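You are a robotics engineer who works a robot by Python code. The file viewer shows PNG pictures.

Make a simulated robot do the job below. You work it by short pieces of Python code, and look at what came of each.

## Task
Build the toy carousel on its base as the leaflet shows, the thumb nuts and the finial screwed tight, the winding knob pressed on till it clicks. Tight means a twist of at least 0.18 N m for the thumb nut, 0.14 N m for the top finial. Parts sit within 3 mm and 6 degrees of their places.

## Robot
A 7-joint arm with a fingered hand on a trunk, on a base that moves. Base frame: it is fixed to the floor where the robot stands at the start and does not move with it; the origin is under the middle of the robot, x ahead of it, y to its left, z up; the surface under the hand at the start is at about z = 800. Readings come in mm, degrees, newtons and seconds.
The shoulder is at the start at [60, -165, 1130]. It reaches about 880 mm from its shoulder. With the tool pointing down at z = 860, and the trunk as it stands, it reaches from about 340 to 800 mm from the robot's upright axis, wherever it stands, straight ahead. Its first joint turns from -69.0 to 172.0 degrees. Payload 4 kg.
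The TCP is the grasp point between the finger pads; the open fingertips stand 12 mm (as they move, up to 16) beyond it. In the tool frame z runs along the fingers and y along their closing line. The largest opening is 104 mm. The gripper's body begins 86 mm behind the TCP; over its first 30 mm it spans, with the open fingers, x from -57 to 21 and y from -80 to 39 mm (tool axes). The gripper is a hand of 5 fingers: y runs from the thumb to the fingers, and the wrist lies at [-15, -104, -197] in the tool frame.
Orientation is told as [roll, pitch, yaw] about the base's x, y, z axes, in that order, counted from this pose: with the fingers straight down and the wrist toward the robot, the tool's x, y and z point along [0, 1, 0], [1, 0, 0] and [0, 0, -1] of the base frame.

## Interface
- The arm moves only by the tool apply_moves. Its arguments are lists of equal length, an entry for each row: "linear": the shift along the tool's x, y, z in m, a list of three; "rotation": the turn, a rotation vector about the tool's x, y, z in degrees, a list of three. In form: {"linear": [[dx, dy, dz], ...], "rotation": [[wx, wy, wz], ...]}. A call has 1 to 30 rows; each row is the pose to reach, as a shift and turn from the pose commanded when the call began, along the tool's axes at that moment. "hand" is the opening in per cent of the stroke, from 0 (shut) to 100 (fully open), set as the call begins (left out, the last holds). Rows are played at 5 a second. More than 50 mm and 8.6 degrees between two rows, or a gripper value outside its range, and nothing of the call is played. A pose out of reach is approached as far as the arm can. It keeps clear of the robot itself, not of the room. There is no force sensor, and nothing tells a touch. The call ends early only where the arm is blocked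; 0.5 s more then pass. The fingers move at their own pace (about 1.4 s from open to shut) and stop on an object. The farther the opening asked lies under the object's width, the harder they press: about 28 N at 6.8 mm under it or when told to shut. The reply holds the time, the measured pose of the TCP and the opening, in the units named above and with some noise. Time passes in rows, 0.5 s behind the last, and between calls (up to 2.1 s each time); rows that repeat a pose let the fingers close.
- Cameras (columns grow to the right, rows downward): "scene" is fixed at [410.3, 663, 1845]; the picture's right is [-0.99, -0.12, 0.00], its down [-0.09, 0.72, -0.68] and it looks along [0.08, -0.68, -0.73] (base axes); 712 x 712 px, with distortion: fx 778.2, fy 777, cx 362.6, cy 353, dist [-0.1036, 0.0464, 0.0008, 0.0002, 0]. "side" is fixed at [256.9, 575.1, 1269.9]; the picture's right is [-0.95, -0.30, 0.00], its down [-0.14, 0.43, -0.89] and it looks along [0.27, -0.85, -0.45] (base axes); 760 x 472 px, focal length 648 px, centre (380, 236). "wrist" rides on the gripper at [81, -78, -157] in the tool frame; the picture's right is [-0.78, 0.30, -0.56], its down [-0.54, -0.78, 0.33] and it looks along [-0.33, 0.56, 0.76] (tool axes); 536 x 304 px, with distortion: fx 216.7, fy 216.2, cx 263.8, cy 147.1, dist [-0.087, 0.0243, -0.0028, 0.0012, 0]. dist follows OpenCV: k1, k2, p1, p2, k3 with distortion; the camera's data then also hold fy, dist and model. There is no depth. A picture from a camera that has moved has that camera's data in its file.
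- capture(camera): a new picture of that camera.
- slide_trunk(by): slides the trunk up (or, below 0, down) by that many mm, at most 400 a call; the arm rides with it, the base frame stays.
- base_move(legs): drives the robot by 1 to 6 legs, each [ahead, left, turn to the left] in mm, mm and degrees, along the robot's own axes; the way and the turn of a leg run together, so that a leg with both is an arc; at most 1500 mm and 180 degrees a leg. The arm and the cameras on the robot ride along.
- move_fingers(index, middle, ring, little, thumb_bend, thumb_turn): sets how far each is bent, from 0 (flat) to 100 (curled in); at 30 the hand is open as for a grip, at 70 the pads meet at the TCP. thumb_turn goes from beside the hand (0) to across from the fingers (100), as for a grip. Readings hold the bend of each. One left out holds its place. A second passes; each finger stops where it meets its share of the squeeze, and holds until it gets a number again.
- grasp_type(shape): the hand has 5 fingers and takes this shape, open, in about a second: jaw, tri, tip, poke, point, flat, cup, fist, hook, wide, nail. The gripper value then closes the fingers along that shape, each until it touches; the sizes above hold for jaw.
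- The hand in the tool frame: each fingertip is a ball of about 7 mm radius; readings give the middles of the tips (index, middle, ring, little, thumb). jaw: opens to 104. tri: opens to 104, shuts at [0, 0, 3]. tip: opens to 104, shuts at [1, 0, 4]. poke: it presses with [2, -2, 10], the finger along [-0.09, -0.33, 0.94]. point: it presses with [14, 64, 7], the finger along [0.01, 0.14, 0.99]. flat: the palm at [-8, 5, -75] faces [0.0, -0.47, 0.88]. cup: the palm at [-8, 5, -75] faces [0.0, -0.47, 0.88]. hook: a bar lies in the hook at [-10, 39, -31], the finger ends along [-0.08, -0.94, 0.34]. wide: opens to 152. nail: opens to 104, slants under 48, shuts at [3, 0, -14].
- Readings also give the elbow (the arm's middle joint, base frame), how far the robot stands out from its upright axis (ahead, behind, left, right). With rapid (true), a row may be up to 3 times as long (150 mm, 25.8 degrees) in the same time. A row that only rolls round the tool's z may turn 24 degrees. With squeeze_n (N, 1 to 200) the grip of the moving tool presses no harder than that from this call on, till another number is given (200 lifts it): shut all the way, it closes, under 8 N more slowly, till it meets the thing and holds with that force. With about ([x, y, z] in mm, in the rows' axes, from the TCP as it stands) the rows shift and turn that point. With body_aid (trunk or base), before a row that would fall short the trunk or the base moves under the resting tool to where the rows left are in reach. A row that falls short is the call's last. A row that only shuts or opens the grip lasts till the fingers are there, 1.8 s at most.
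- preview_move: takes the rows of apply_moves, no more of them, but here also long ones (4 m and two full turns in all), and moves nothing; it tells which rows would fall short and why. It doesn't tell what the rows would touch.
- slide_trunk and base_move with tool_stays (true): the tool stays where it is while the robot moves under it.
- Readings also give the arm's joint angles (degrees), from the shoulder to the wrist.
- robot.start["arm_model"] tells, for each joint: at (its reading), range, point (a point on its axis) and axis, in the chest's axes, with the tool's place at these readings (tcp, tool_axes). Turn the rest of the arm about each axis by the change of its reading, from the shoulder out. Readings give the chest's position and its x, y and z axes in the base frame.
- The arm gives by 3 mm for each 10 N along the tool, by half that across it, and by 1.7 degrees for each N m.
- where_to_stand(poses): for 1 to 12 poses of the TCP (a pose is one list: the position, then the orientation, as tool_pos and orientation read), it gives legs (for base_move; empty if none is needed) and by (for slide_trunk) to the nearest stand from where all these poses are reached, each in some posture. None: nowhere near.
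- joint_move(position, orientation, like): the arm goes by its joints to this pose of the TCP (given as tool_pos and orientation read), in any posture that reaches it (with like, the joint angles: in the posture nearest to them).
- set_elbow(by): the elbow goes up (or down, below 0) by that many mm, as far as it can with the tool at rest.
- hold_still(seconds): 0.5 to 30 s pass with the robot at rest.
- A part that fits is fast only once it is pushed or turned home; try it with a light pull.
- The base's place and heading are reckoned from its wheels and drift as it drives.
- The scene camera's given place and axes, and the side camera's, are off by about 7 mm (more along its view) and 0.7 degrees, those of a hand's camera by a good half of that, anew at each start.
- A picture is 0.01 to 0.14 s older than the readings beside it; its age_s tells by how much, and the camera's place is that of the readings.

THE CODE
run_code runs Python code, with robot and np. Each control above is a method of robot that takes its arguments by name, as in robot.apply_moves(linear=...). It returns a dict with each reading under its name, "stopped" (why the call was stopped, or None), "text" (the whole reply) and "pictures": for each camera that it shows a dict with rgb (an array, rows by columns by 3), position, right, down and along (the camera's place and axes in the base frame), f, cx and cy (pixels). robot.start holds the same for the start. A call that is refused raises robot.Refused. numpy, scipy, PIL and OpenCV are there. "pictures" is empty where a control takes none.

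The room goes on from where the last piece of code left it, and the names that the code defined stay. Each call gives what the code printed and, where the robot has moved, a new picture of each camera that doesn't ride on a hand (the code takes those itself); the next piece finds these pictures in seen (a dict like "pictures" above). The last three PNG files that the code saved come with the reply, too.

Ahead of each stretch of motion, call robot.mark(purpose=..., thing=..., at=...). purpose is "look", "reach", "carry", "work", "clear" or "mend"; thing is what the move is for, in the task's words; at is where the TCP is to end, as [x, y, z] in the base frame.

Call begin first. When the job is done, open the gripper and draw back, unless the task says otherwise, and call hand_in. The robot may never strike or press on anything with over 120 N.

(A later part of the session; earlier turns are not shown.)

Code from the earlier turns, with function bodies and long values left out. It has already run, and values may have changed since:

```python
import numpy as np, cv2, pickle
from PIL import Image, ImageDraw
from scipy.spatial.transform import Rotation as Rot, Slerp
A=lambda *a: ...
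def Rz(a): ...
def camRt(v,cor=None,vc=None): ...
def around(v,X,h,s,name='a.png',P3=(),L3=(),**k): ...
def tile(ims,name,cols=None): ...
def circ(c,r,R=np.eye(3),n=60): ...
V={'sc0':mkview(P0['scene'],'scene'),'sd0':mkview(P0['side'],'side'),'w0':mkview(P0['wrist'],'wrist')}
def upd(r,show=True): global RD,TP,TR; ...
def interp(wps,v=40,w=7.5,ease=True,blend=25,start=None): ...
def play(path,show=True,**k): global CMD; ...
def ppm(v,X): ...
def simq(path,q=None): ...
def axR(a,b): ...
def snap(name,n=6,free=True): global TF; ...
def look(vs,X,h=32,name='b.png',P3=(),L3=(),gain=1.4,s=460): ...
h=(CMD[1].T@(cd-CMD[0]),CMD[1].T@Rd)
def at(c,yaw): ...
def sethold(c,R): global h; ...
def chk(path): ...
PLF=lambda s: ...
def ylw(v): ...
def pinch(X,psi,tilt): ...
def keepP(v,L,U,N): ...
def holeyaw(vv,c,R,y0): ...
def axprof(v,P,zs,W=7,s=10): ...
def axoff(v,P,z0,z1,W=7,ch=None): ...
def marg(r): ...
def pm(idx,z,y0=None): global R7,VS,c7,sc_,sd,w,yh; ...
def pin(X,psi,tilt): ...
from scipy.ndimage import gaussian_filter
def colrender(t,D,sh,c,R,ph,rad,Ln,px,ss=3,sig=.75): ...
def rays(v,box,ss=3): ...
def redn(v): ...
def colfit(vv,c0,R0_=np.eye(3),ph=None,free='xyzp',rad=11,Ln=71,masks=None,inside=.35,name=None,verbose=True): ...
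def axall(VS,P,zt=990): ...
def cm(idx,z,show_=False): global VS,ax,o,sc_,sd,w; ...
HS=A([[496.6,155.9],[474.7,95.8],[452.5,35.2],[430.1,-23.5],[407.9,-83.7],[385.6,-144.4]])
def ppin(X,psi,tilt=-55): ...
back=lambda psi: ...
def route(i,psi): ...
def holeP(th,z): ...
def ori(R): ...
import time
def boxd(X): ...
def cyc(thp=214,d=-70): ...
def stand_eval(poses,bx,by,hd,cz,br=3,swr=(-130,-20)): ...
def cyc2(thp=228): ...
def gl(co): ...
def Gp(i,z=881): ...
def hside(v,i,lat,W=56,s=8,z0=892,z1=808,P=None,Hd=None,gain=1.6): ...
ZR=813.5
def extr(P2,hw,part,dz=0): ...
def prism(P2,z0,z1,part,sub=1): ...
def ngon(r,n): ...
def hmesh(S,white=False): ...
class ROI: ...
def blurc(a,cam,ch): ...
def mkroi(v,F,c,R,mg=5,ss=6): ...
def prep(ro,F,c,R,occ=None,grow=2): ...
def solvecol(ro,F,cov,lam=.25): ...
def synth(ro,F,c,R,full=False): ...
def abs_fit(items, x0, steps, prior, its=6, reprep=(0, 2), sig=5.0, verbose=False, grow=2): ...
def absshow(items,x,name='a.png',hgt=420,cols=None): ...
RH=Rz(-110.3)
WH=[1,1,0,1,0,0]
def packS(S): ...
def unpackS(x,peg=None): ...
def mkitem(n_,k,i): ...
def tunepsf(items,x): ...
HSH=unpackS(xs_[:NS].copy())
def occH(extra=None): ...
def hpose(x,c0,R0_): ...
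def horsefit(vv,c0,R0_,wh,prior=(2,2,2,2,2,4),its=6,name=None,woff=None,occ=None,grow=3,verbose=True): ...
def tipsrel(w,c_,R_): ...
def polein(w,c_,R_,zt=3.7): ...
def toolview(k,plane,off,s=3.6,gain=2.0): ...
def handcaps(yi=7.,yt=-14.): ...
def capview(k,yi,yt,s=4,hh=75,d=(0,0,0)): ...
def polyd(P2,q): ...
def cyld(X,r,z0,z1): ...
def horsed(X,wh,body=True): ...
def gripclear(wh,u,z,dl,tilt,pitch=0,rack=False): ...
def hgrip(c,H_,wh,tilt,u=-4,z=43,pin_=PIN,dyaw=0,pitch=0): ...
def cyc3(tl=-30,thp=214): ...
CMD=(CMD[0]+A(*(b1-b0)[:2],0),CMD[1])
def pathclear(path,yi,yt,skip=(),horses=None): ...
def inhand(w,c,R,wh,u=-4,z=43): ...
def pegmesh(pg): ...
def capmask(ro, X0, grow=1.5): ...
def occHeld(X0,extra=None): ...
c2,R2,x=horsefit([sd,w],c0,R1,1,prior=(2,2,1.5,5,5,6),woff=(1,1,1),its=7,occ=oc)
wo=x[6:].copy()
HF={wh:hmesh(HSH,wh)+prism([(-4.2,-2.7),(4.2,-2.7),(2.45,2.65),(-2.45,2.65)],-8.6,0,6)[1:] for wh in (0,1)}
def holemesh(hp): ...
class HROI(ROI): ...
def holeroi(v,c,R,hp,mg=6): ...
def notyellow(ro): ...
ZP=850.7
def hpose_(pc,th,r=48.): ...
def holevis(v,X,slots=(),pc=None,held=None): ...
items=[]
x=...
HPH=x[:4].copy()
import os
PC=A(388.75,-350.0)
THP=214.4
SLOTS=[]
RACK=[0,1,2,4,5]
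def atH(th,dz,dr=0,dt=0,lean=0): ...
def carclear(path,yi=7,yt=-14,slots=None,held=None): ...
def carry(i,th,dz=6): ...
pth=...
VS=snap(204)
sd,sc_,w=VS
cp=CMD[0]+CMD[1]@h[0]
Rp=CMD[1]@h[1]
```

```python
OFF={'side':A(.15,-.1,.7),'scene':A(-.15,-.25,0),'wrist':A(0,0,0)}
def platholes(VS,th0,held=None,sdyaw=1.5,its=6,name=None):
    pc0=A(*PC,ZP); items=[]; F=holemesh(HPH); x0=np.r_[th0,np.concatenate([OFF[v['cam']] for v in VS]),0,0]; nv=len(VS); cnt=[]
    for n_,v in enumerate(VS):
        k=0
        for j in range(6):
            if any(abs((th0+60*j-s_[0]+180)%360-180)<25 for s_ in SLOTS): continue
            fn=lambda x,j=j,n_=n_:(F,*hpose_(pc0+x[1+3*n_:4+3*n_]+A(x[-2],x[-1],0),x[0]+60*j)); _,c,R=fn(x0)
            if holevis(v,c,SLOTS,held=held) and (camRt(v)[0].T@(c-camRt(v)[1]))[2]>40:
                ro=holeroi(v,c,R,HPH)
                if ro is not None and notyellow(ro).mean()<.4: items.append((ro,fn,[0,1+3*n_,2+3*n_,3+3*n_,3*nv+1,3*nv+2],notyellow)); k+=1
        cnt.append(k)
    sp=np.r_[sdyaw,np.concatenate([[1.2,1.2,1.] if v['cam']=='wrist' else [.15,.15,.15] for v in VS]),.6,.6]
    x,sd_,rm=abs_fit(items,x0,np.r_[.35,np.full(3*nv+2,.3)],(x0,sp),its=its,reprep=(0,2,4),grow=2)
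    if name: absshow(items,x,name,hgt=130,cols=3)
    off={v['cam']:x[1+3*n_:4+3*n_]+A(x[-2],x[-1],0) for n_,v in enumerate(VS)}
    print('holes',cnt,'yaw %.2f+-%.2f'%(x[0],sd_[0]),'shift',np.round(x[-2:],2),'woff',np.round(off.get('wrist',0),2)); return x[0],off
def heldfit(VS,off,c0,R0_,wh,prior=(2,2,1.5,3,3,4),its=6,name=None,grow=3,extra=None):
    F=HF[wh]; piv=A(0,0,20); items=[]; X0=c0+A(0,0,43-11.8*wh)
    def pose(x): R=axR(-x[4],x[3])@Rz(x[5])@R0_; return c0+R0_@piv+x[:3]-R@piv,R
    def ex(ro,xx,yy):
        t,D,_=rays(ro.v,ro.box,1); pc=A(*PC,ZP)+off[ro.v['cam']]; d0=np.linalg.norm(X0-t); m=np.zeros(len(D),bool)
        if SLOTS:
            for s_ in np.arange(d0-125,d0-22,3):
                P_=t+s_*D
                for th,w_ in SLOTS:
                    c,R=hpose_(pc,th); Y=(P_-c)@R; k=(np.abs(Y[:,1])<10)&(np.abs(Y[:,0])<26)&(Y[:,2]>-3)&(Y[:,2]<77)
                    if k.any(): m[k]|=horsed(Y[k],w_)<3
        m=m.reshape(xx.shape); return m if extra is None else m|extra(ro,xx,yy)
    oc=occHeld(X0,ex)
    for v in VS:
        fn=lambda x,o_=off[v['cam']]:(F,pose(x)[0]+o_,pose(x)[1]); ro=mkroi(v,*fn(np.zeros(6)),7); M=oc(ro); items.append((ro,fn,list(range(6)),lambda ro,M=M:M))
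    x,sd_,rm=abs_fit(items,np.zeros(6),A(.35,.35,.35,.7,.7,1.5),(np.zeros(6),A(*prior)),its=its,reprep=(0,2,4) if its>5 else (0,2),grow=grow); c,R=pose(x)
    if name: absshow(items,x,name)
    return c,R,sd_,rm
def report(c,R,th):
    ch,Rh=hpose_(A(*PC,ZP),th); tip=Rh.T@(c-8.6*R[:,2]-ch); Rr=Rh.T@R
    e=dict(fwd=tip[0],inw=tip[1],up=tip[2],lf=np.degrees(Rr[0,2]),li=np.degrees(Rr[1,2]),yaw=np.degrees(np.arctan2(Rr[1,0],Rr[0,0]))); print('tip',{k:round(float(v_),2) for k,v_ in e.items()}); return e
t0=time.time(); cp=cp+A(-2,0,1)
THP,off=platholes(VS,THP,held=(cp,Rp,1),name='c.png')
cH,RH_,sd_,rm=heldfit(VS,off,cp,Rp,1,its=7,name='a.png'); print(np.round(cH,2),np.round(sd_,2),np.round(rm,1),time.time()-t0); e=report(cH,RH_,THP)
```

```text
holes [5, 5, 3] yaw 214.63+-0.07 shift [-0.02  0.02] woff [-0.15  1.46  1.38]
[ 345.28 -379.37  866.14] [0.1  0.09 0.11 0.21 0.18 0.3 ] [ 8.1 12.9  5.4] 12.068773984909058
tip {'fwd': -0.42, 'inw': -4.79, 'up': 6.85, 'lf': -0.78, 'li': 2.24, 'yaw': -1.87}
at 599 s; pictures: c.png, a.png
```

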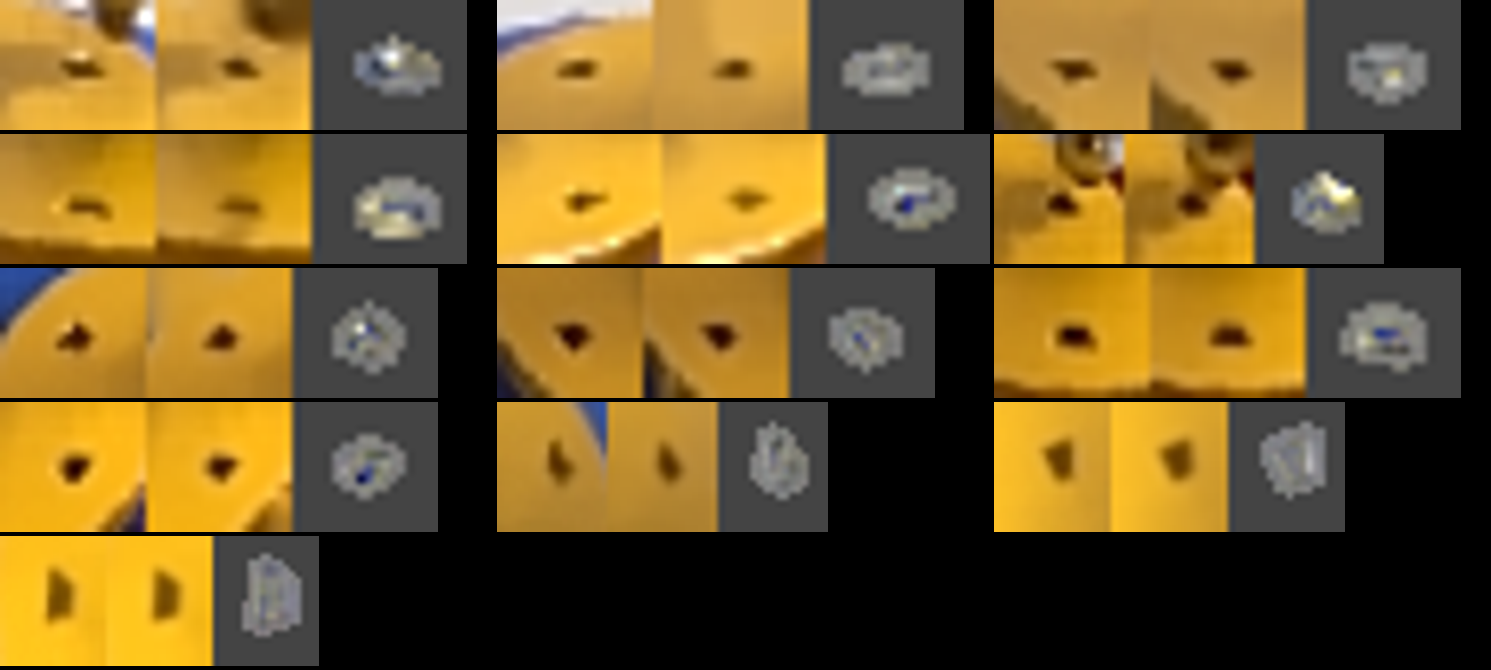

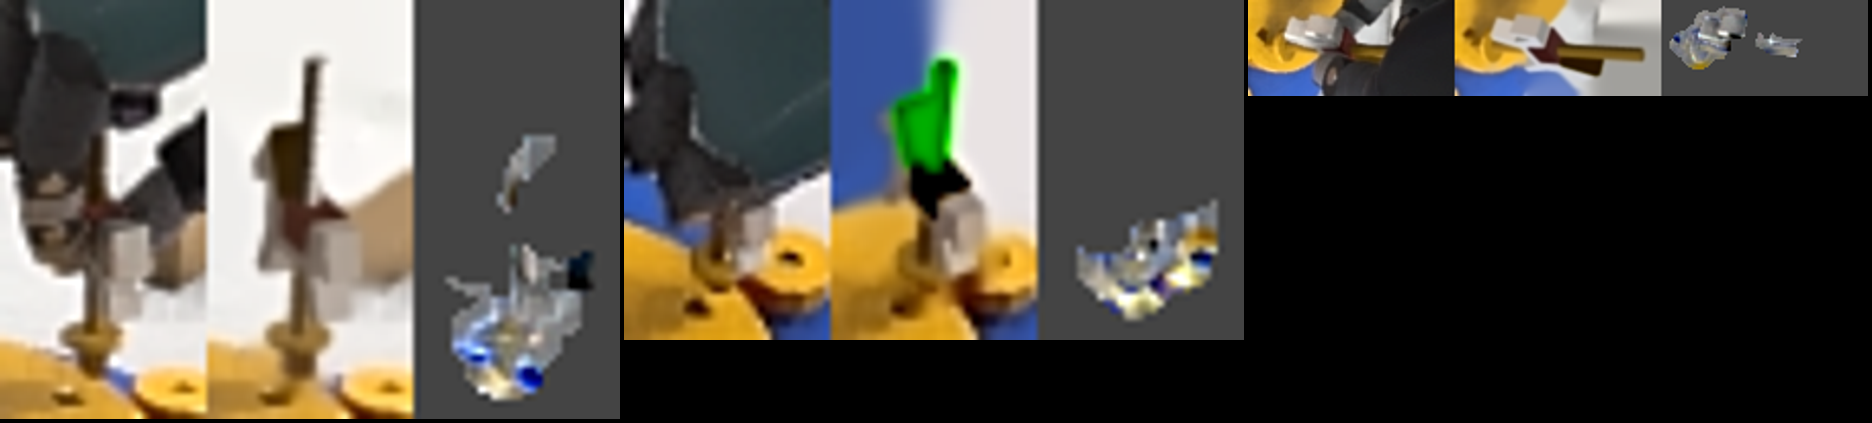

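```python
REF={'side':V['sd203'],'scene':V['sc194']}
def prep(ro,F,c,R,occ=None,grow=2):
    cov=ro.cover(ro.label(F,c,R),len(F)); fg=(cov[...,0]<.97).astype(np.uint8); k=cv2.getStructuringElement(cv2.MORPH_ELLIPSE,(2*grow+1,)*2); hole_=cv2.dilate(fg,k)
    bad=np.zeros_like(fg) if occ is None else occ(ro).astype(np.uint8); inp=lambda a,m:np.stack([cv2.inpaint(np.ascontiguousarray(a[...,j].astype(np.float32)),m,3,cv2.INPAINT_NS) for j in range(3)],-1)
    ref=getattr(ro,'ref',None)
    if ref is None: ro.bg=inp(ro.im,hole_|bad)
    else:
        b=ro.box; g=ro.v['rgb'][b[1]:b[3],b[0]:b[2]].astype(np.float32); r_=ref['rgb'][b[1]:b[3],b[0]:b[2]].astype(np.float32); ok=(1-(hole_|bad)).astype(np.float32)
        ok*=np.abs(np.log((g.sum(-1)+30)/(r_.sum(-1)+30))-np.median(np.log((g.sum(-1)+30)/(r_.sum(-1)+30))))<.55
        f=lambda a:gaussian_filter(a*ok[...,None],(2,2,0))+.01*gaussian_filter(a*ok[...,None],(7,7,0))+1e-4
        bg=(r_+8)*f(g+8)/f(r_+8)-8; ro.bg=cv2.cvtColor((np.clip(bg,0,255)/255).astype(np.float32),cv2.COLOR_RGB2YCrCb)*255
    ro.M=(hole_>0)&(bad==0); ro.wt=np.ones((int(ro.M.sum()),3)); return cov
def heldfit(VS,off,c0,R0_,wh,prior=(2,2,1.5,3,3,4),its=6,name=None,grow=2,extra=None,mu=None):
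    F=HF[wh]; piv=A(0,0,20); items=[]; X0=c0+A(0,0,43-11.8*wh)
    def pose(x): R=axR(-x[4],x[3])@Rz(x[5])@R0_; return c0+R0_@piv+x[:3]-R@piv,R
    def ex(ro,xx,yy):
        t,D,_=rays(ro.v,ro.box,1); pc=A(*PC,ZP)+off[ro.v['cam']]; d0=np.linalg.norm(X0-t); m=np.zeros(len(D),bool)
        for s_ in (np.arange(d0-125,d0-22,3) if SLOTS else []):
            P_=t+s_*D
            for th,w_ in SLOTS:
                c,R=hpose_(pc,th); Y=(P_-c)@R; k=(np.abs(Y[:,1])<10)&(np.abs(Y[:,0])<26)&(Y[:,2]>-3)&(Y[:,2]<77)
                if k.any(): m[k]|=horsed(Y[k],w_)<3
        m=m.reshape(xx.shape); return m if extra is None else m|extra(ro,xx,yy)
    oc=occHeld(X0,ex)
    for v in VS:
        fn=lambda x,o_=off[v['cam']]:(F,pose(x)[0]+o_,pose(x)[1]); ro=mkroi(v,*fn(np.zeros(6)),7); ro.ref=REF.get(v['cam']); M=oc(ro); items.append((ro,fn,list(range(6)),lambda ro,M=M:M))
    x,sd_,rm=abs_fit(items,np.zeros(6),A(.35,.35,.35,.7,.7,1.5),(np.zeros(6),A(*prior)),its=its,reprep=(0,2,4) if its>5 else (0,2),grow=grow); c,R=pose(x)
    if name: absshow(items,x,name)
    return c,R,sd_,rm
for vv in (VS,[sd,w],[sc_,w],[w]):
    c_,R_,sd_,rm=heldfit(vv,off,cH,RH_,1,its=5,name='a.png' if len(vv)==3 else None); print([v['cam'] for v in vv],np.round(sd_,2),np.round(rm,1)); e=report(c_,R_,THP)
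    if len(vv)==3: cB,RB=c_,R_
a,b=V['w203']['rgb'],V['w204']['rgb']
tile([Image.fromarray(z[160:210,215:295]).resize((800,500),Image.BICUBIC) for z in (a,b)],'b.png')
```

```text
['side', 'scene', 'wrist'] [0.11 0.1  0.11 0.23 0.19 0.31] [10.7  9.7  5.2]
tip {'fwd': -0.19, 'inw': -4.64, 'up': 6.64, 'lf': -0.6, 'li': 2.28, 'yaw': -1.83}
['side', 'wrist'] [0.14 0.11 0.14 0.24 0.2  0.3 ] [11.   5.3]
tip {'fwd': -0.51, 'inw': -4.65, 'up': 7.06, 'lf': -1.05, 'li': 1.93, 'yaw': -1.41}
['scene', 'wrist'] [0.14 0.1  0.13 0.25 0.2  0.29] [9.6 5.3]
tip {'fwd': 0.25, 'inw': -4.33, 'up': 6.31, 'lf': -0.77, 'li': 2.06, 'yaw': -1.54}
['wrist'] [0.23 0.15 0.22 0.33 0.22 0.36] [5.4]
tip {'fwd': -0.44, 'inw': -4.67, 'up': 6.78, 'lf': -0.59, 'li': 2.15, 'yaw': -1.72}
at 599 s; pictures: a.png, b.png
```

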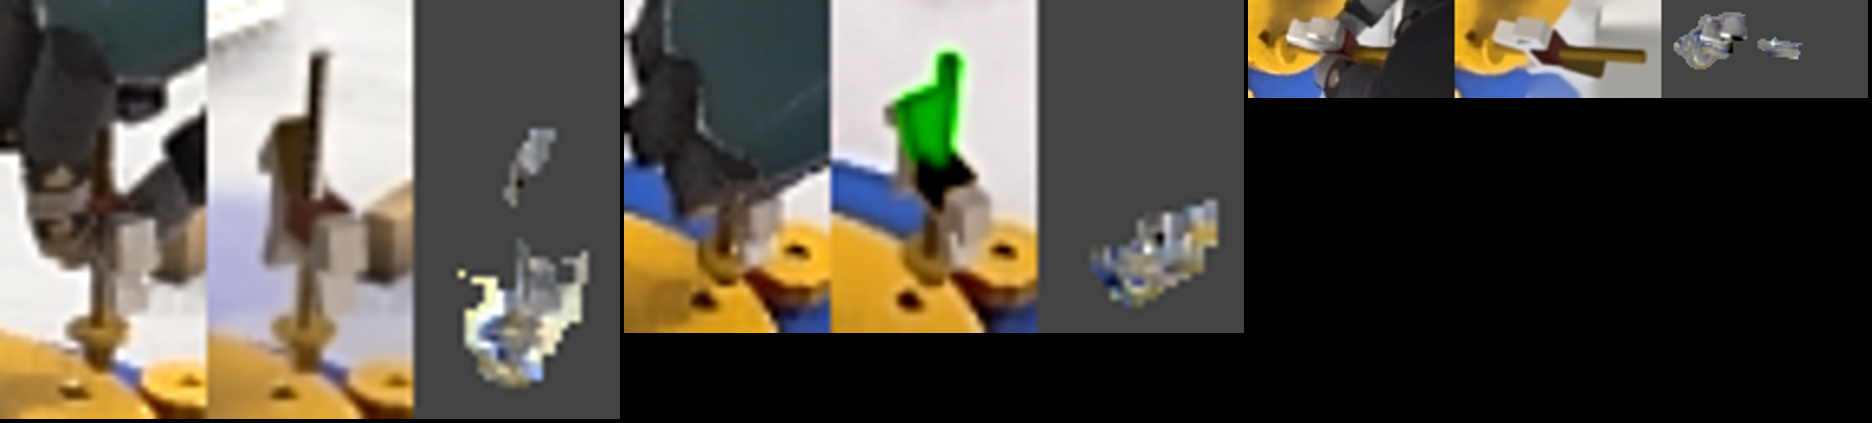

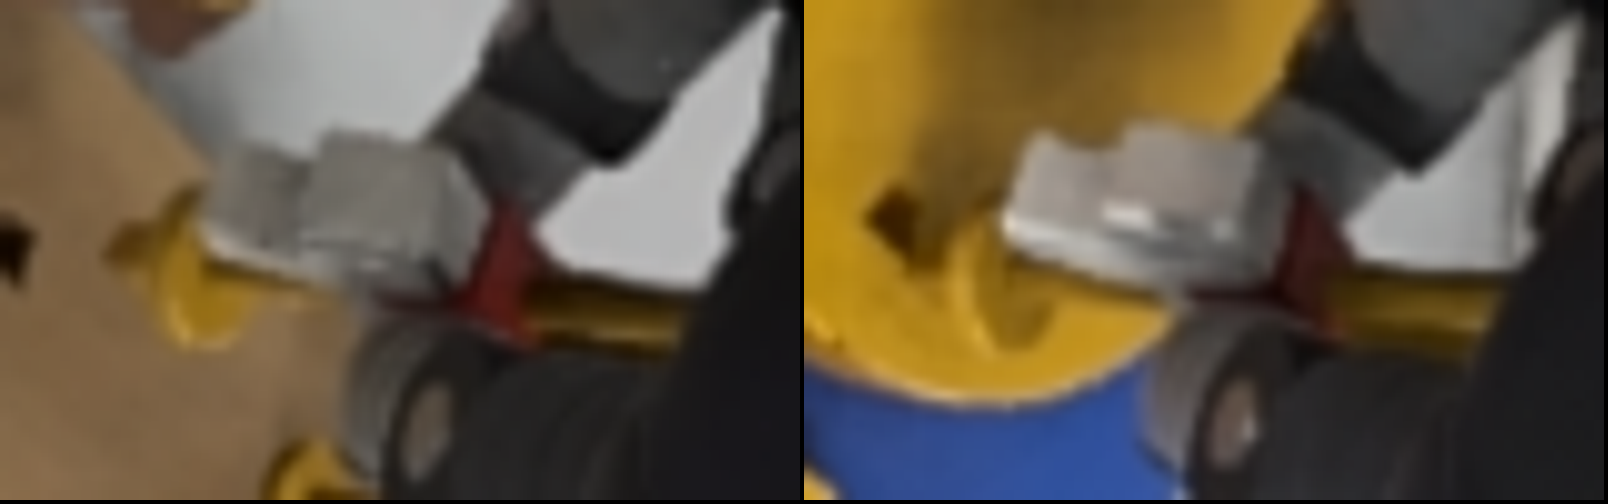

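```python
def prep(ro,F,c,R,occ=None,grow=2):
    cov=ro.cover(ro.label(F,c,R),len(F)); fg=(cov[...,0]<.97).astype(np.uint8); k=cv2.getStructuringElement(cv2.MORPH_ELLIPSE,(2*grow+1,)*2); hole_=cv2.dilate(fg,k)
    bad=np.zeros_like(fg) if occ is None else occ(ro).astype(np.uint8); inp=lambda a,m:np.stack([cv2.inpaint(np.ascontiguousarray(a[...,j].astype(np.float32)),m,3,cv2.INPAINT_NS) for j in range(3)],-1)
    ref=getattr(ro,'ref',None)
    if ref is None: ro.bg=inp(ro.im,hole_|bad)
    else:
        b=ro.box; r_=cv2.cvtColor(ref['rgb'][b[1]:b[3],b[0]:b[2]].astype(np.float32)/255,cv2.COLOR_RGB2YCrCb)*255; df=ro.im-r_; ok=((hole_|bad)==0)&(np.abs(np.log((ro.im[...,0]+10)/(r_[...,0]+10)))<.6)
        P_=np.argwhere(hole_|bad); Q_=np.argwhere(ok); a=r_[P_[:,0],P_[:,1]]; q=r_[ok]
        W_=np.exp(-(((a[:,None]-q[None])*A(.6,1,1))**2).sum(-1)/(2*14**2))/(1+((P_[:,None]-Q_[None])**2).sum(-1)/6.)**2.5+1e-9
        ro.bg=ro.im.copy(); ro.bg[P_[:,0],P_[:,1]]=a+(W_@df[ok])/W_.sum(1)[:,None]
    ro.M=(hole_>0)&(bad==0); ro.wt=np.ones((int(ro.M.sum()),3)); return cov
cB,RB,sd_,rm=heldfit(VS,off,cB,RB,1,its=4); print(np.round(rm,1)); e=report(cB,RB,THP)
sethold(cB,RB)
pth=[atH(THP,6.3,2.2,0,1.7),atH(THP,5.3,.2,0,1),atH(THP,3.5,0,0,1),atH(THP,1.8,0,0,1)]; print(carclear(pth)); chk(pth); play(pth)
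def hm(idx,wh,name='a.png',its=5,dz=0):
    global VS,sd,sc_,w,THP,off,cB,RB,e
    VS=snap(idx); sd,sc_,w=VS; cp=CMD[0]+CMD[1]@h[0]+A(0,0,dz); Rp=CMD[1]@h[1]
    THP,off=platholes(VS,THP,held=(cp,Rp,wh),sdyaw=.7,its=5)
    cB,RB,sd_,rm=heldfit(VS,off,cp,Rp,wh,prior=(1.2,1.2,1.5,1.5,1.5,2),its=its,name=name); e=report(cB,RB,THP); print('  vs cmd',np.round(cB-cp+A(0,0,dz),2),np.round(rm,1),'sd',np.round(sd_[:3],2),w['tips'][[0,4]].tolist())
hm(205,1)
```

```text
[6.9 8.  5.2]
tip {'fwd': -0.08, 'inw': -4.85, 'up': 6.59, 'lf': -0.53, 'li': 2.66, 'yaw': -1.94}
[5, 4, 4, 4]
t 599.9 pos [ 351.1 -371.3  895.9] ori [-29.4  -0.5  33.4] err [-2.13  0.95  1.56] [-0.02  0.1  -0.22] w 6.0 cz 1395.5 q [  57   87 -122   96  -68  -23  115] 
holes [4, 4, 3] yaw 214.59+-0.07 shift [-0.01  0.17] woff [0.21 0.98 0.91]
tip {'fwd': -0.97, 'inw': -0.11, 'up': 1.96, 'lf': 1.44, 'li': 1.61, 'yaw': 0.01}
  vs cmd [-0.46  0.63  0.15] [5.7 7.4 5.5] sd [0.08 0.08 0.09] [[0.4, 6.8, 4.7], [-0.6, -12.9, 3.4]]
at 600 s; pictures: scene, side, a.png
```

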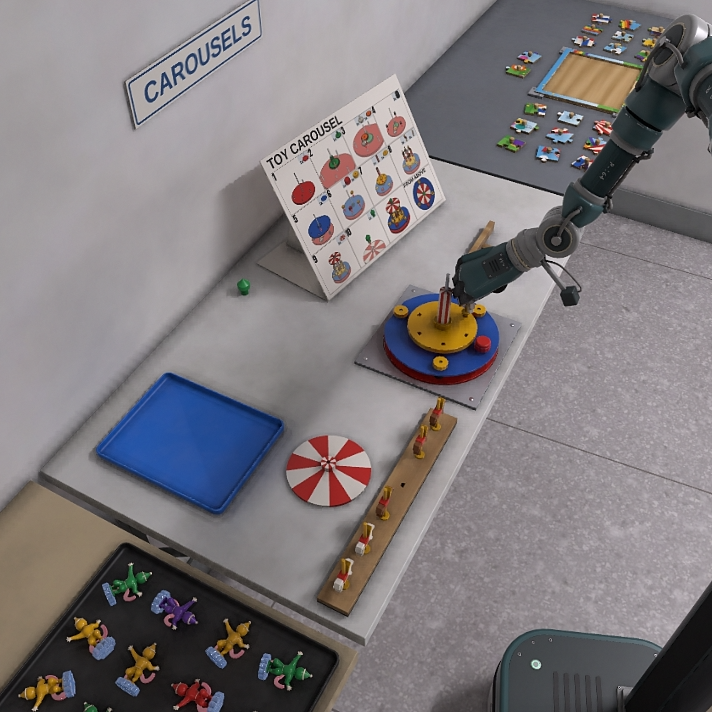

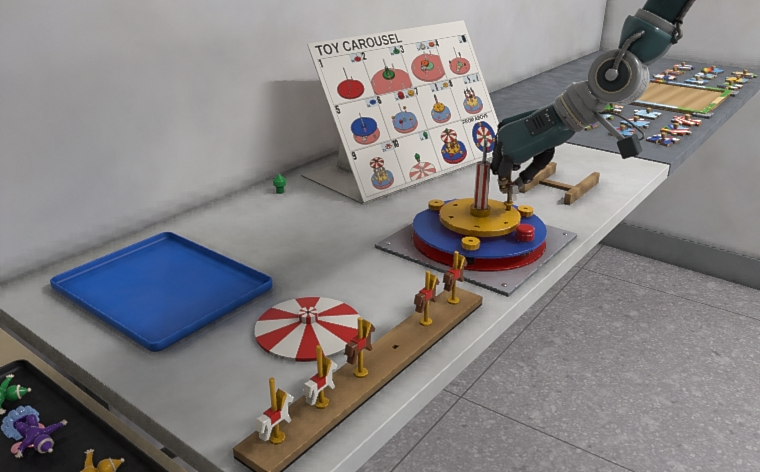

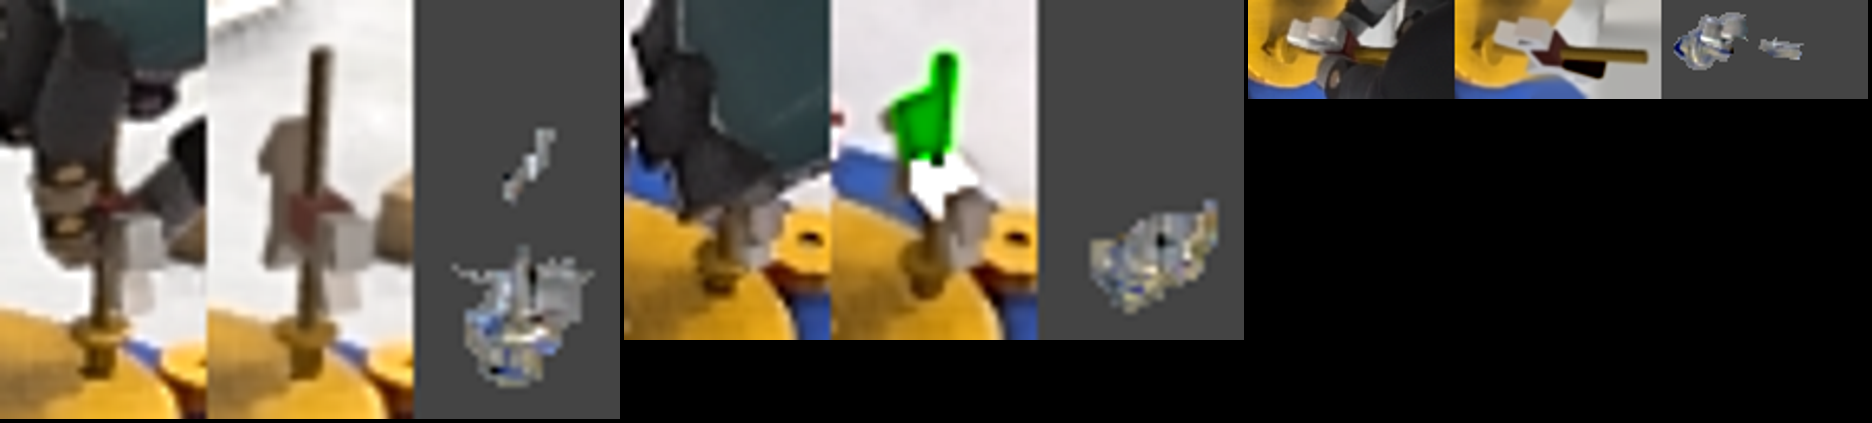

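```python
HB={wh:hmesh(HSH,wh) for wh in (0,1)}; PEG2=np.array([(-4.2,-2.7),(4.2,-2.7),(2.45,2.65),(-2.45,2.65)])
def heldfit(VS,off,c0,R0_,wh,prior=(2,2,1.5,3,3,4),its=6,name=None,grow=2,extra=None,th=None):
    piv=A(0,0,20); items=[]; X0=c0+A(0,0,43-11.8*wh); th=THP if th is None else th; ch,Rh=hpose_(A(*PC,ZP),th); Op=holemesh(HPH)[-1][0]@Rh.T+ch
    def pose(x): R=axR(-x[4],x[3])@Rz(x[5])@R0_; return c0+R0_@piv+x[:3]-R@piv,R
    def mesh(c,R,v):
        F=HB[wh]+prism(PEG2,-float(np.clip(c[2]-ZP+.3,.1,8.6)),0,6)[1:]
        if v['cam']=='wrist': O_=(Op-c)@R; m_=O_.mean(0); F=F+[(np.array([O_[i],O_[(i+1)%4],m_]),R.T@A(0,0,1.),7) for i in range(4)]
        return F
    def ex(ro,xx,yy):
        t,D,_=rays(ro.v,ro.box,1); pc=A(*PC,ZP)+off[ro.v['cam']]; d0=np.linalg.norm(X0-t); m=np.zeros(len(D),bool)
        for s_ in (np.arange(d0-125,d0-22,3) if SLOTS else []):
            P_=t+s_*D
            for th_,w_ in SLOTS:
                c,R=hpose_(pc,th_); Y=(P_-c)@R; k=(np.abs(Y[:,1])<10)&(np.abs(Y[:,0])<26)&(Y[:,2]>-3)&(Y[:,2]<77)
                if k.any(): m[k]|=horsed(Y[k],w_)<3
        m=m.reshape(xx.shape); return m if extra is None else m|extra(ro,xx,yy)
    oc=occHeld(X0,ex)
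    for v in VS:
        def fn(x,v=v): c,R=pose(x); return mesh(c,R,v),c+off[v['cam']],R
        ro=mkroi(v,*fn(np.zeros(6)),7); ro.ref=REF.get(v['cam']); M=oc(ro); items.append((ro,fn,list(range(6)),lambda ro,M=M:M))
    x,sd_,rm=abs_fit(items,np.zeros(6),A(.35,.35,.35,.7,.7,1.5),(np.zeros(6),A(*prior)),its=its,reprep=(0,2,4) if its>5 else (0,2),grow=grow); c,R=pose(x)
    if name: absshow(items,x,name)
    return c,R,sd_,rm
cB0,RB0=cB.copy(),RB.copy()
for vv in (VS,[sd,w],[sc_,w],[w]):
    c_,R_,sd_,rm=heldfit(vv,off,cB0,RB0,1,its=5,name='a.png' if len(vv)==3 else None); print([v['cam'] for v in vv],np.round(sd_,2),np.round(rm,1)); e=report(c_,R_,THP)
    if len(vv)==3: cB,RB=c_,R_
def pegview(VS,off,c,R,th,name='b.png',hh=13):
    ch,Rh=hpose_(A(*PC,ZP),th); cl=lambda q:np.vstack([q,q[:1]]); Op=holemesh(HPH)[-1][0]@Rh.T+ch; Pb=np.c_[PEG2,np.full(4,-8.6)]@R.T+c
    tile([around(v,ch+A(0,0,6),int(hh*ppm(v,ch))+2,300/(2*int(hh*ppm(v,ch))+4),ret=True,gain=1.3,L3=L_) for v in VS for L_ in ([],[cl(Op)+off[v['cam']],cl(Pb)+off[v['cam']],circ(c+2*R[:,2]+off[v['cam']],7.7,R)])],name)
pegview(VS,off,cB,RB,THP)
```

```text
['side', 'scene', 'wrist'] [0.08 0.07 0.08 0.21 0.16 0.26] [5.9 7.4 4.9]
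tip {'fwd': -0.81, 'inw': -0.07, 'up': 1.94, 'lf': 1.34, 'li': 1.64, 'yaw': -0.05}
['side', 'wrist'] [0.07 0.08 0.08 0.18 0.16 0.27] [5.4 5. ]
tip {'fwd': -1.02, 'inw': -0.01, 'up': 2.27, 'lf': 0.93, 'li': 1.23, 'yaw': 0.23}
['scene', 'wrist'] [0.12 0.08 0.11 0.22 0.18 0.29] [7.1 4.6]
tip {'fwd': 0.29, 'inw': 0.69, 'up': 1.62, 'lf': 0.14, 'li': 0.78, 'yaw': -0.05}
['wrist'] [0.24 0.13 0.22 0.26 0.2  0.32] [4.8]
tip {'fwd': 0.76, 'inw': 1.06, 'up': 1.3, 'lf': 0.04, 'li': 0.53, 'yaw': 0.09}
at 600 s; pictures: a.png, b.png
```

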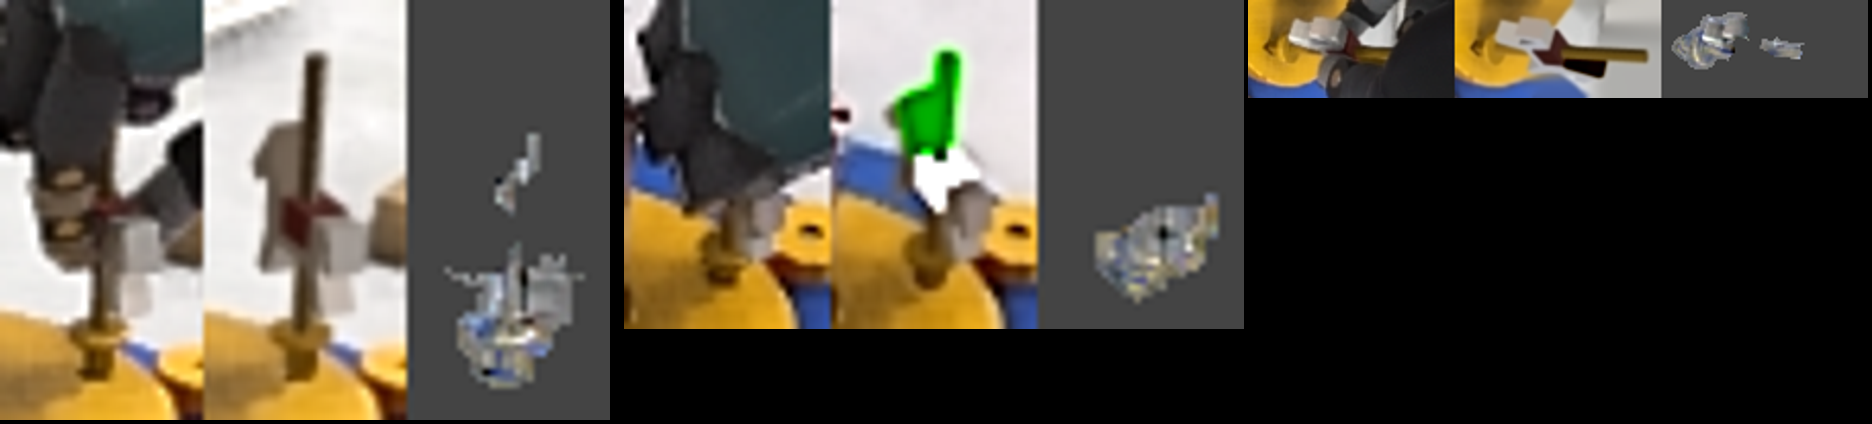

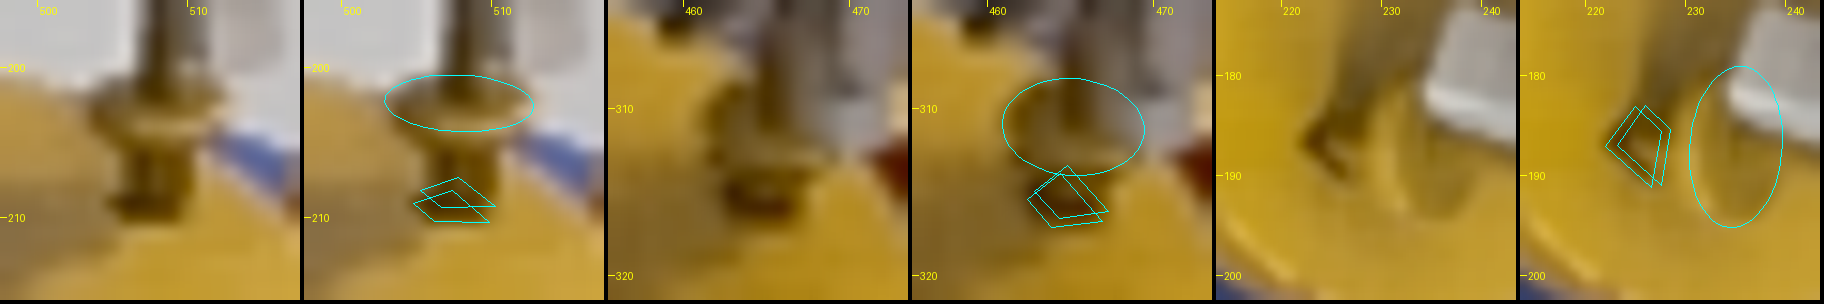

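```python
def hm(idx,wh,name='a.png',its=5,dz=0,use=(0,2),pv=True):
    global VS,sd,sc_,w,THP,off,cB,RB,e
    VS=snap(idx); sd,sc_,w=VS; cp=CMD[0]+CMD[1]@h[0]+A(0,0,dz); Rp=CMD[1]@h[1]
    THP,off=platholes(VS,THP,held=(cp,Rp,wh),sdyaw=.7,its=5)
    cB,RB,sd_,rm=heldfit([VS[k] for k in use],off,cp,Rp,wh,prior=(1.2,1.2,1.5,1.5,1.5,2),its=its,name=name); e=report(cB,RB,THP); print('  vs cmd',np.round(cB-cp+A(0,0,dz),2),np.round(rm,1),'sd',np.round(sd_[:3],2),w['tips'][[0,4]].tolist())
    if pv: pegview(VS,off,cB,RB,THP)
cB,RB,sd_,rm=heldfit([sd,w],off,cB,RB,1,its=4); e=report(cB,RB,THP); sethold(cB,RB)
play([atH(THP,1.8,0,0,1.2),atH(THP,.8,0,0,1.2)]); hm(206,1,None)
```

```text
tip {'fwd': -0.91, 'inw': 0.01, 'up': 2.13, 'lf': 1.04, 'li': 1.32, 'yaw': 0.27}
t 600.8 pos [ 352.  -371.5  893.7] ori [-30.5  -0.6  33.1] err [-1.26  0.95  0.7 ] [-0.09  0.1  -0.27] w 3.9 cz 1395.5 q [  56   86 -122   96  -66  -25  113] 
holes [4, 4, 3] yaw 214.49+-0.07 shift [-0.17 -0.14] woff [-1.48  1.6   2.29]
tip {'fwd': 1.06, 'inw': 0.33, 'up': -0.09, 'lf': -0.37, 'li': 1.79, 'yaw': 0.05}
  vs cmd [ 0.87 -0.52 -0.89] [5.4 5. ] sd [0.09 0.08 0.1 ] [[2.3, 7.4, 5.2], [-0.6, -12.9, 3.4]]
at 601 s; pictures: scene, side, b.png
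```

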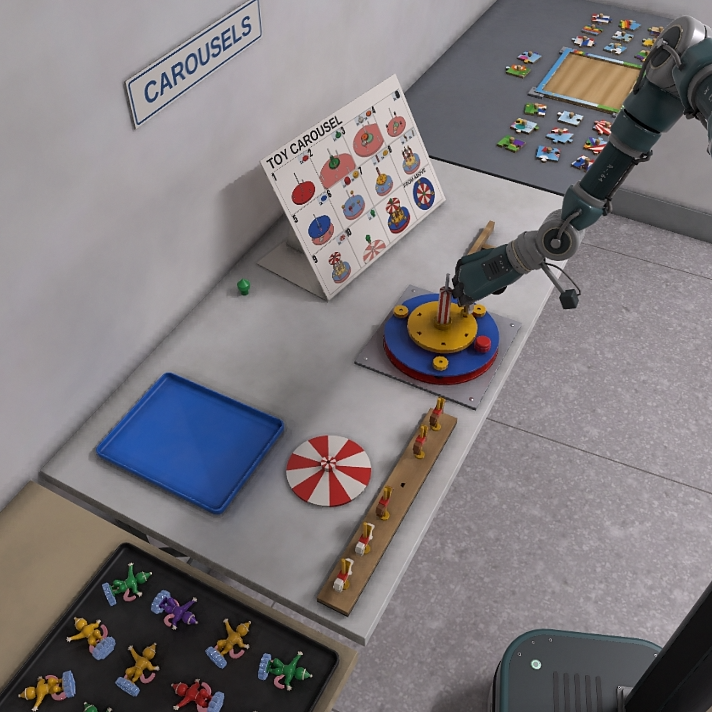

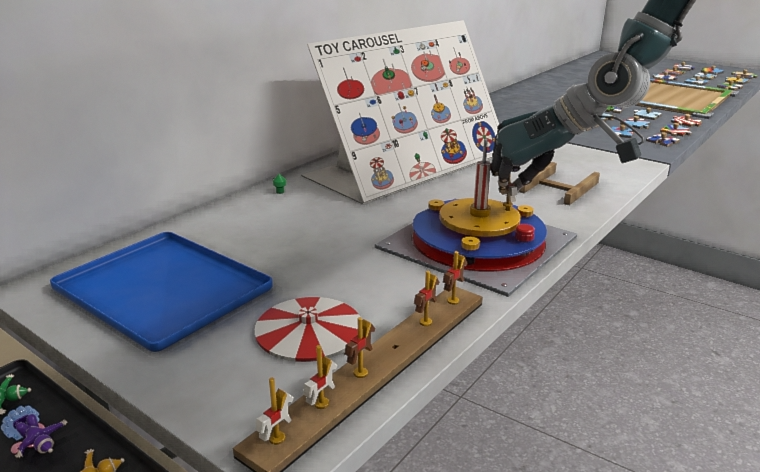

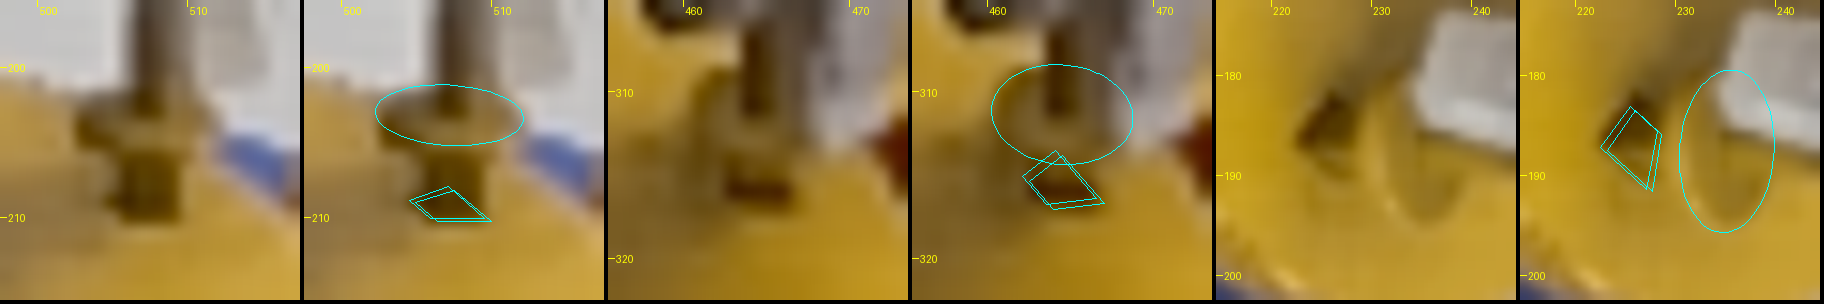

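```python
sethold(cB,RB)
play([atH(THP,.15,.15,.4,2.2),atH(THP,-.1,.3,0,2.4),atH(THP,-.7,.1,0,2.4)]); hm(207,1,None)
```

```text
t 602.0 pos [ 351.2 -371.1  894.3] ori [-30.1  -0.1  33.1] err [-1.63  0.7   1.96] [ 0.01  0.03 -0.21] w 4.0 cz 1395.5 q [  56   86 -122   96  -66  -24  112] 
holes [4, 4, 3] yaw 214.77+-0.08 shift [-0.08  0.02] woff [-1.    1.25  1.15]
tip {'fwd': 0.66, 'inw': 0.12, 'up': 0.07, 'lf': -0.35, 'li': 2.05, 'yaw': -0.87}
  vs cmd [ 0.62 -0.6   0.77] [5.6 5.1] sd [0.09 0.08 0.09] [[0.5, 6.3, 3.9], [-0.6, -12.9, 3.4]]
at 602 s; pictures: scene, side, b.png
```

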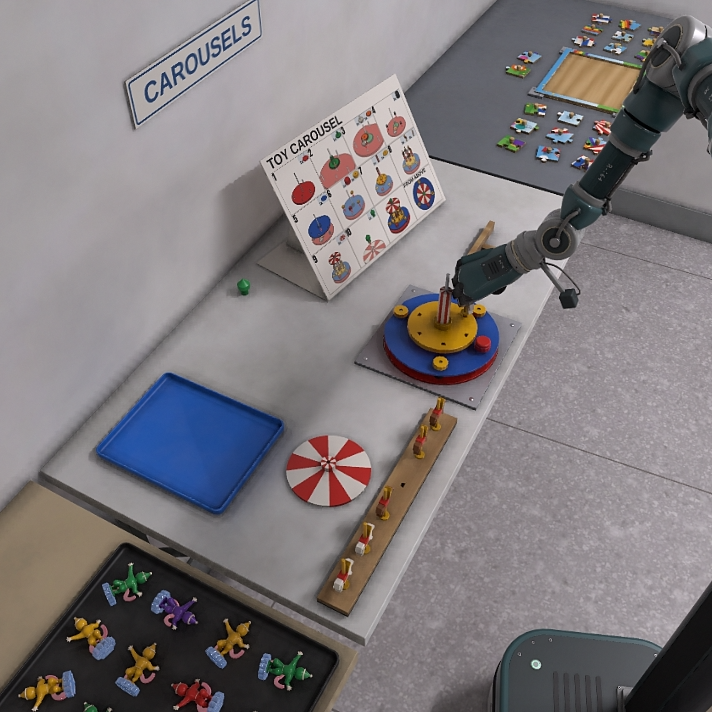

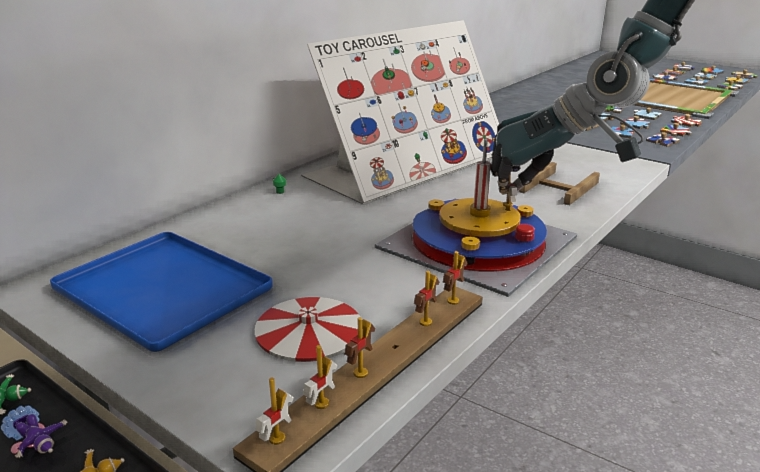

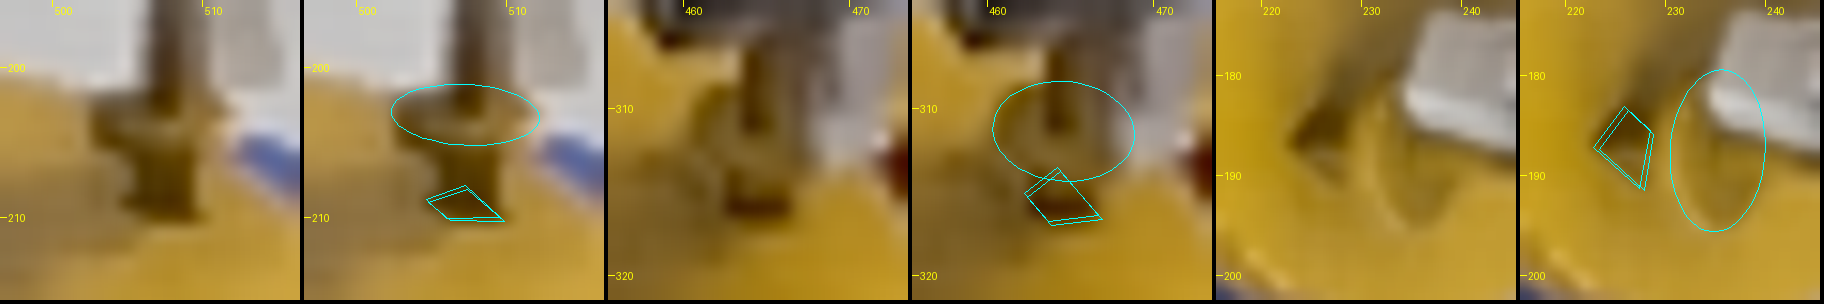

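```python
ch,Rh=hpose_(A(*PC,ZP),THP)
def nudge(*ds): play([(CMD[0]+Rh@A(*d),CMD[1]) for d in ds])
nudge((-.45,-.05,.1),(-.9,-.1,0),(-.9,-.1,-.1)); hm(208,1,None,dz=.5)
```

```text
t 602.9 pos [ 349.7 -370.3  894.7] ori [-30.   -0.1  33.1] err [-2.54  0.81  2.46] [ 0.1   0.08 -0.21] w 5.5 cz 1395.5 q [  56   86 -122   96  -65  -24  112] 
holes [4, 4, 3] yaw 214.73+-0.06 shift [-0.1   0.07] woff [-0.95  1.52  1.45]
tip {'fwd': -0.77, 'inw': -0.7, 'up': 0.11, 'lf': 0.38, 'li': 2.78, 'yaw': 0.63}
  vs cmd [-0.14 -0.57  0.91] [5.6 5.5] sd [0.09 0.08 0.09] [[2.6, 7.2, 5.0], [-0.6, -12.9, 3.4]]
at 603 s; pictures: scene, side, b.png
```

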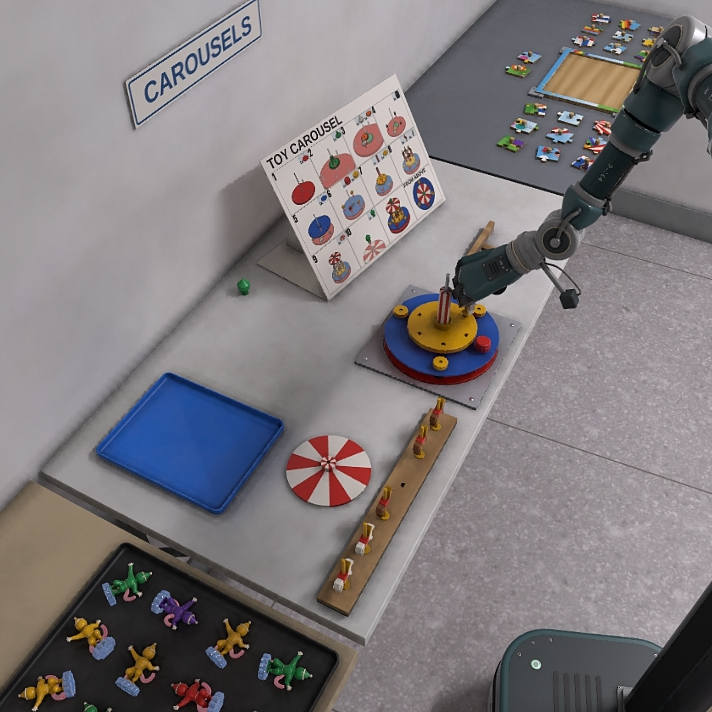

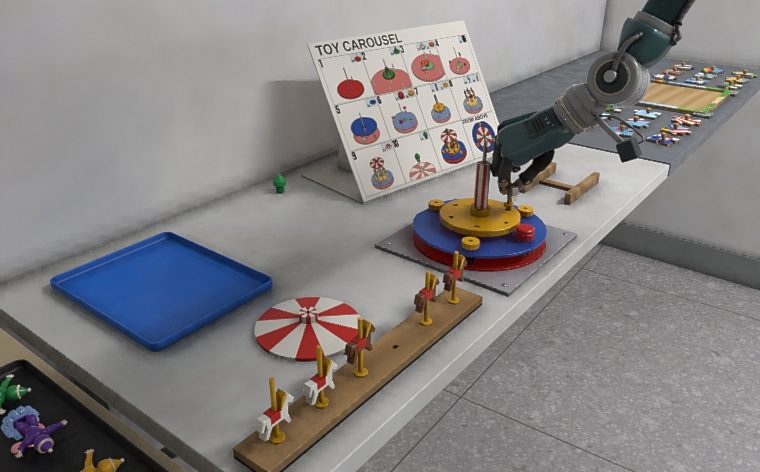

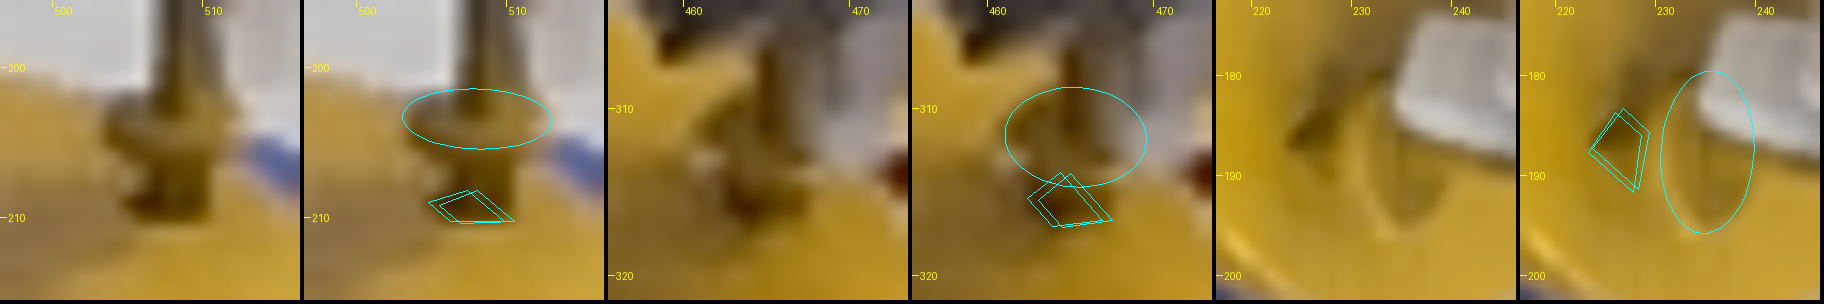

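```python
nudge((.45,.05,-.15),(.8,.2,-.35),(.85,.5,-.55),(.8,.85,-.7)); hm(209,1,None,dz=.7)
```

```text
t 604.3 pos [ 352.7 -371.5  893.7] ori [-30.1  -0.1  33.1] err [-0.69 -0.21  2.16] [ 0.01  0.03 -0.21] w 5.2 cz 1395.5 q [  56   86 -122   96  -66  -24  112] 
holes [4, 4, 3] yaw 214.75+-0.06 shift [-0.16  0.01] woff [-0.46  1.74  1.36]
tip {'fwd': -0.31, 'inw': 0.14, 'up': -0.14, 'lf': 0.64, 'li': 2.67, 'yaw': -0.89}
  vs cmd [-0.33 -0.35  1.36] [6.  5.6] sd [0.09 0.08 0.1 ] [[1.7, 7.4, 3.5], [0.2, -13.4, 2.9]]
at 604 s; pictures: scene, side, b.png
```

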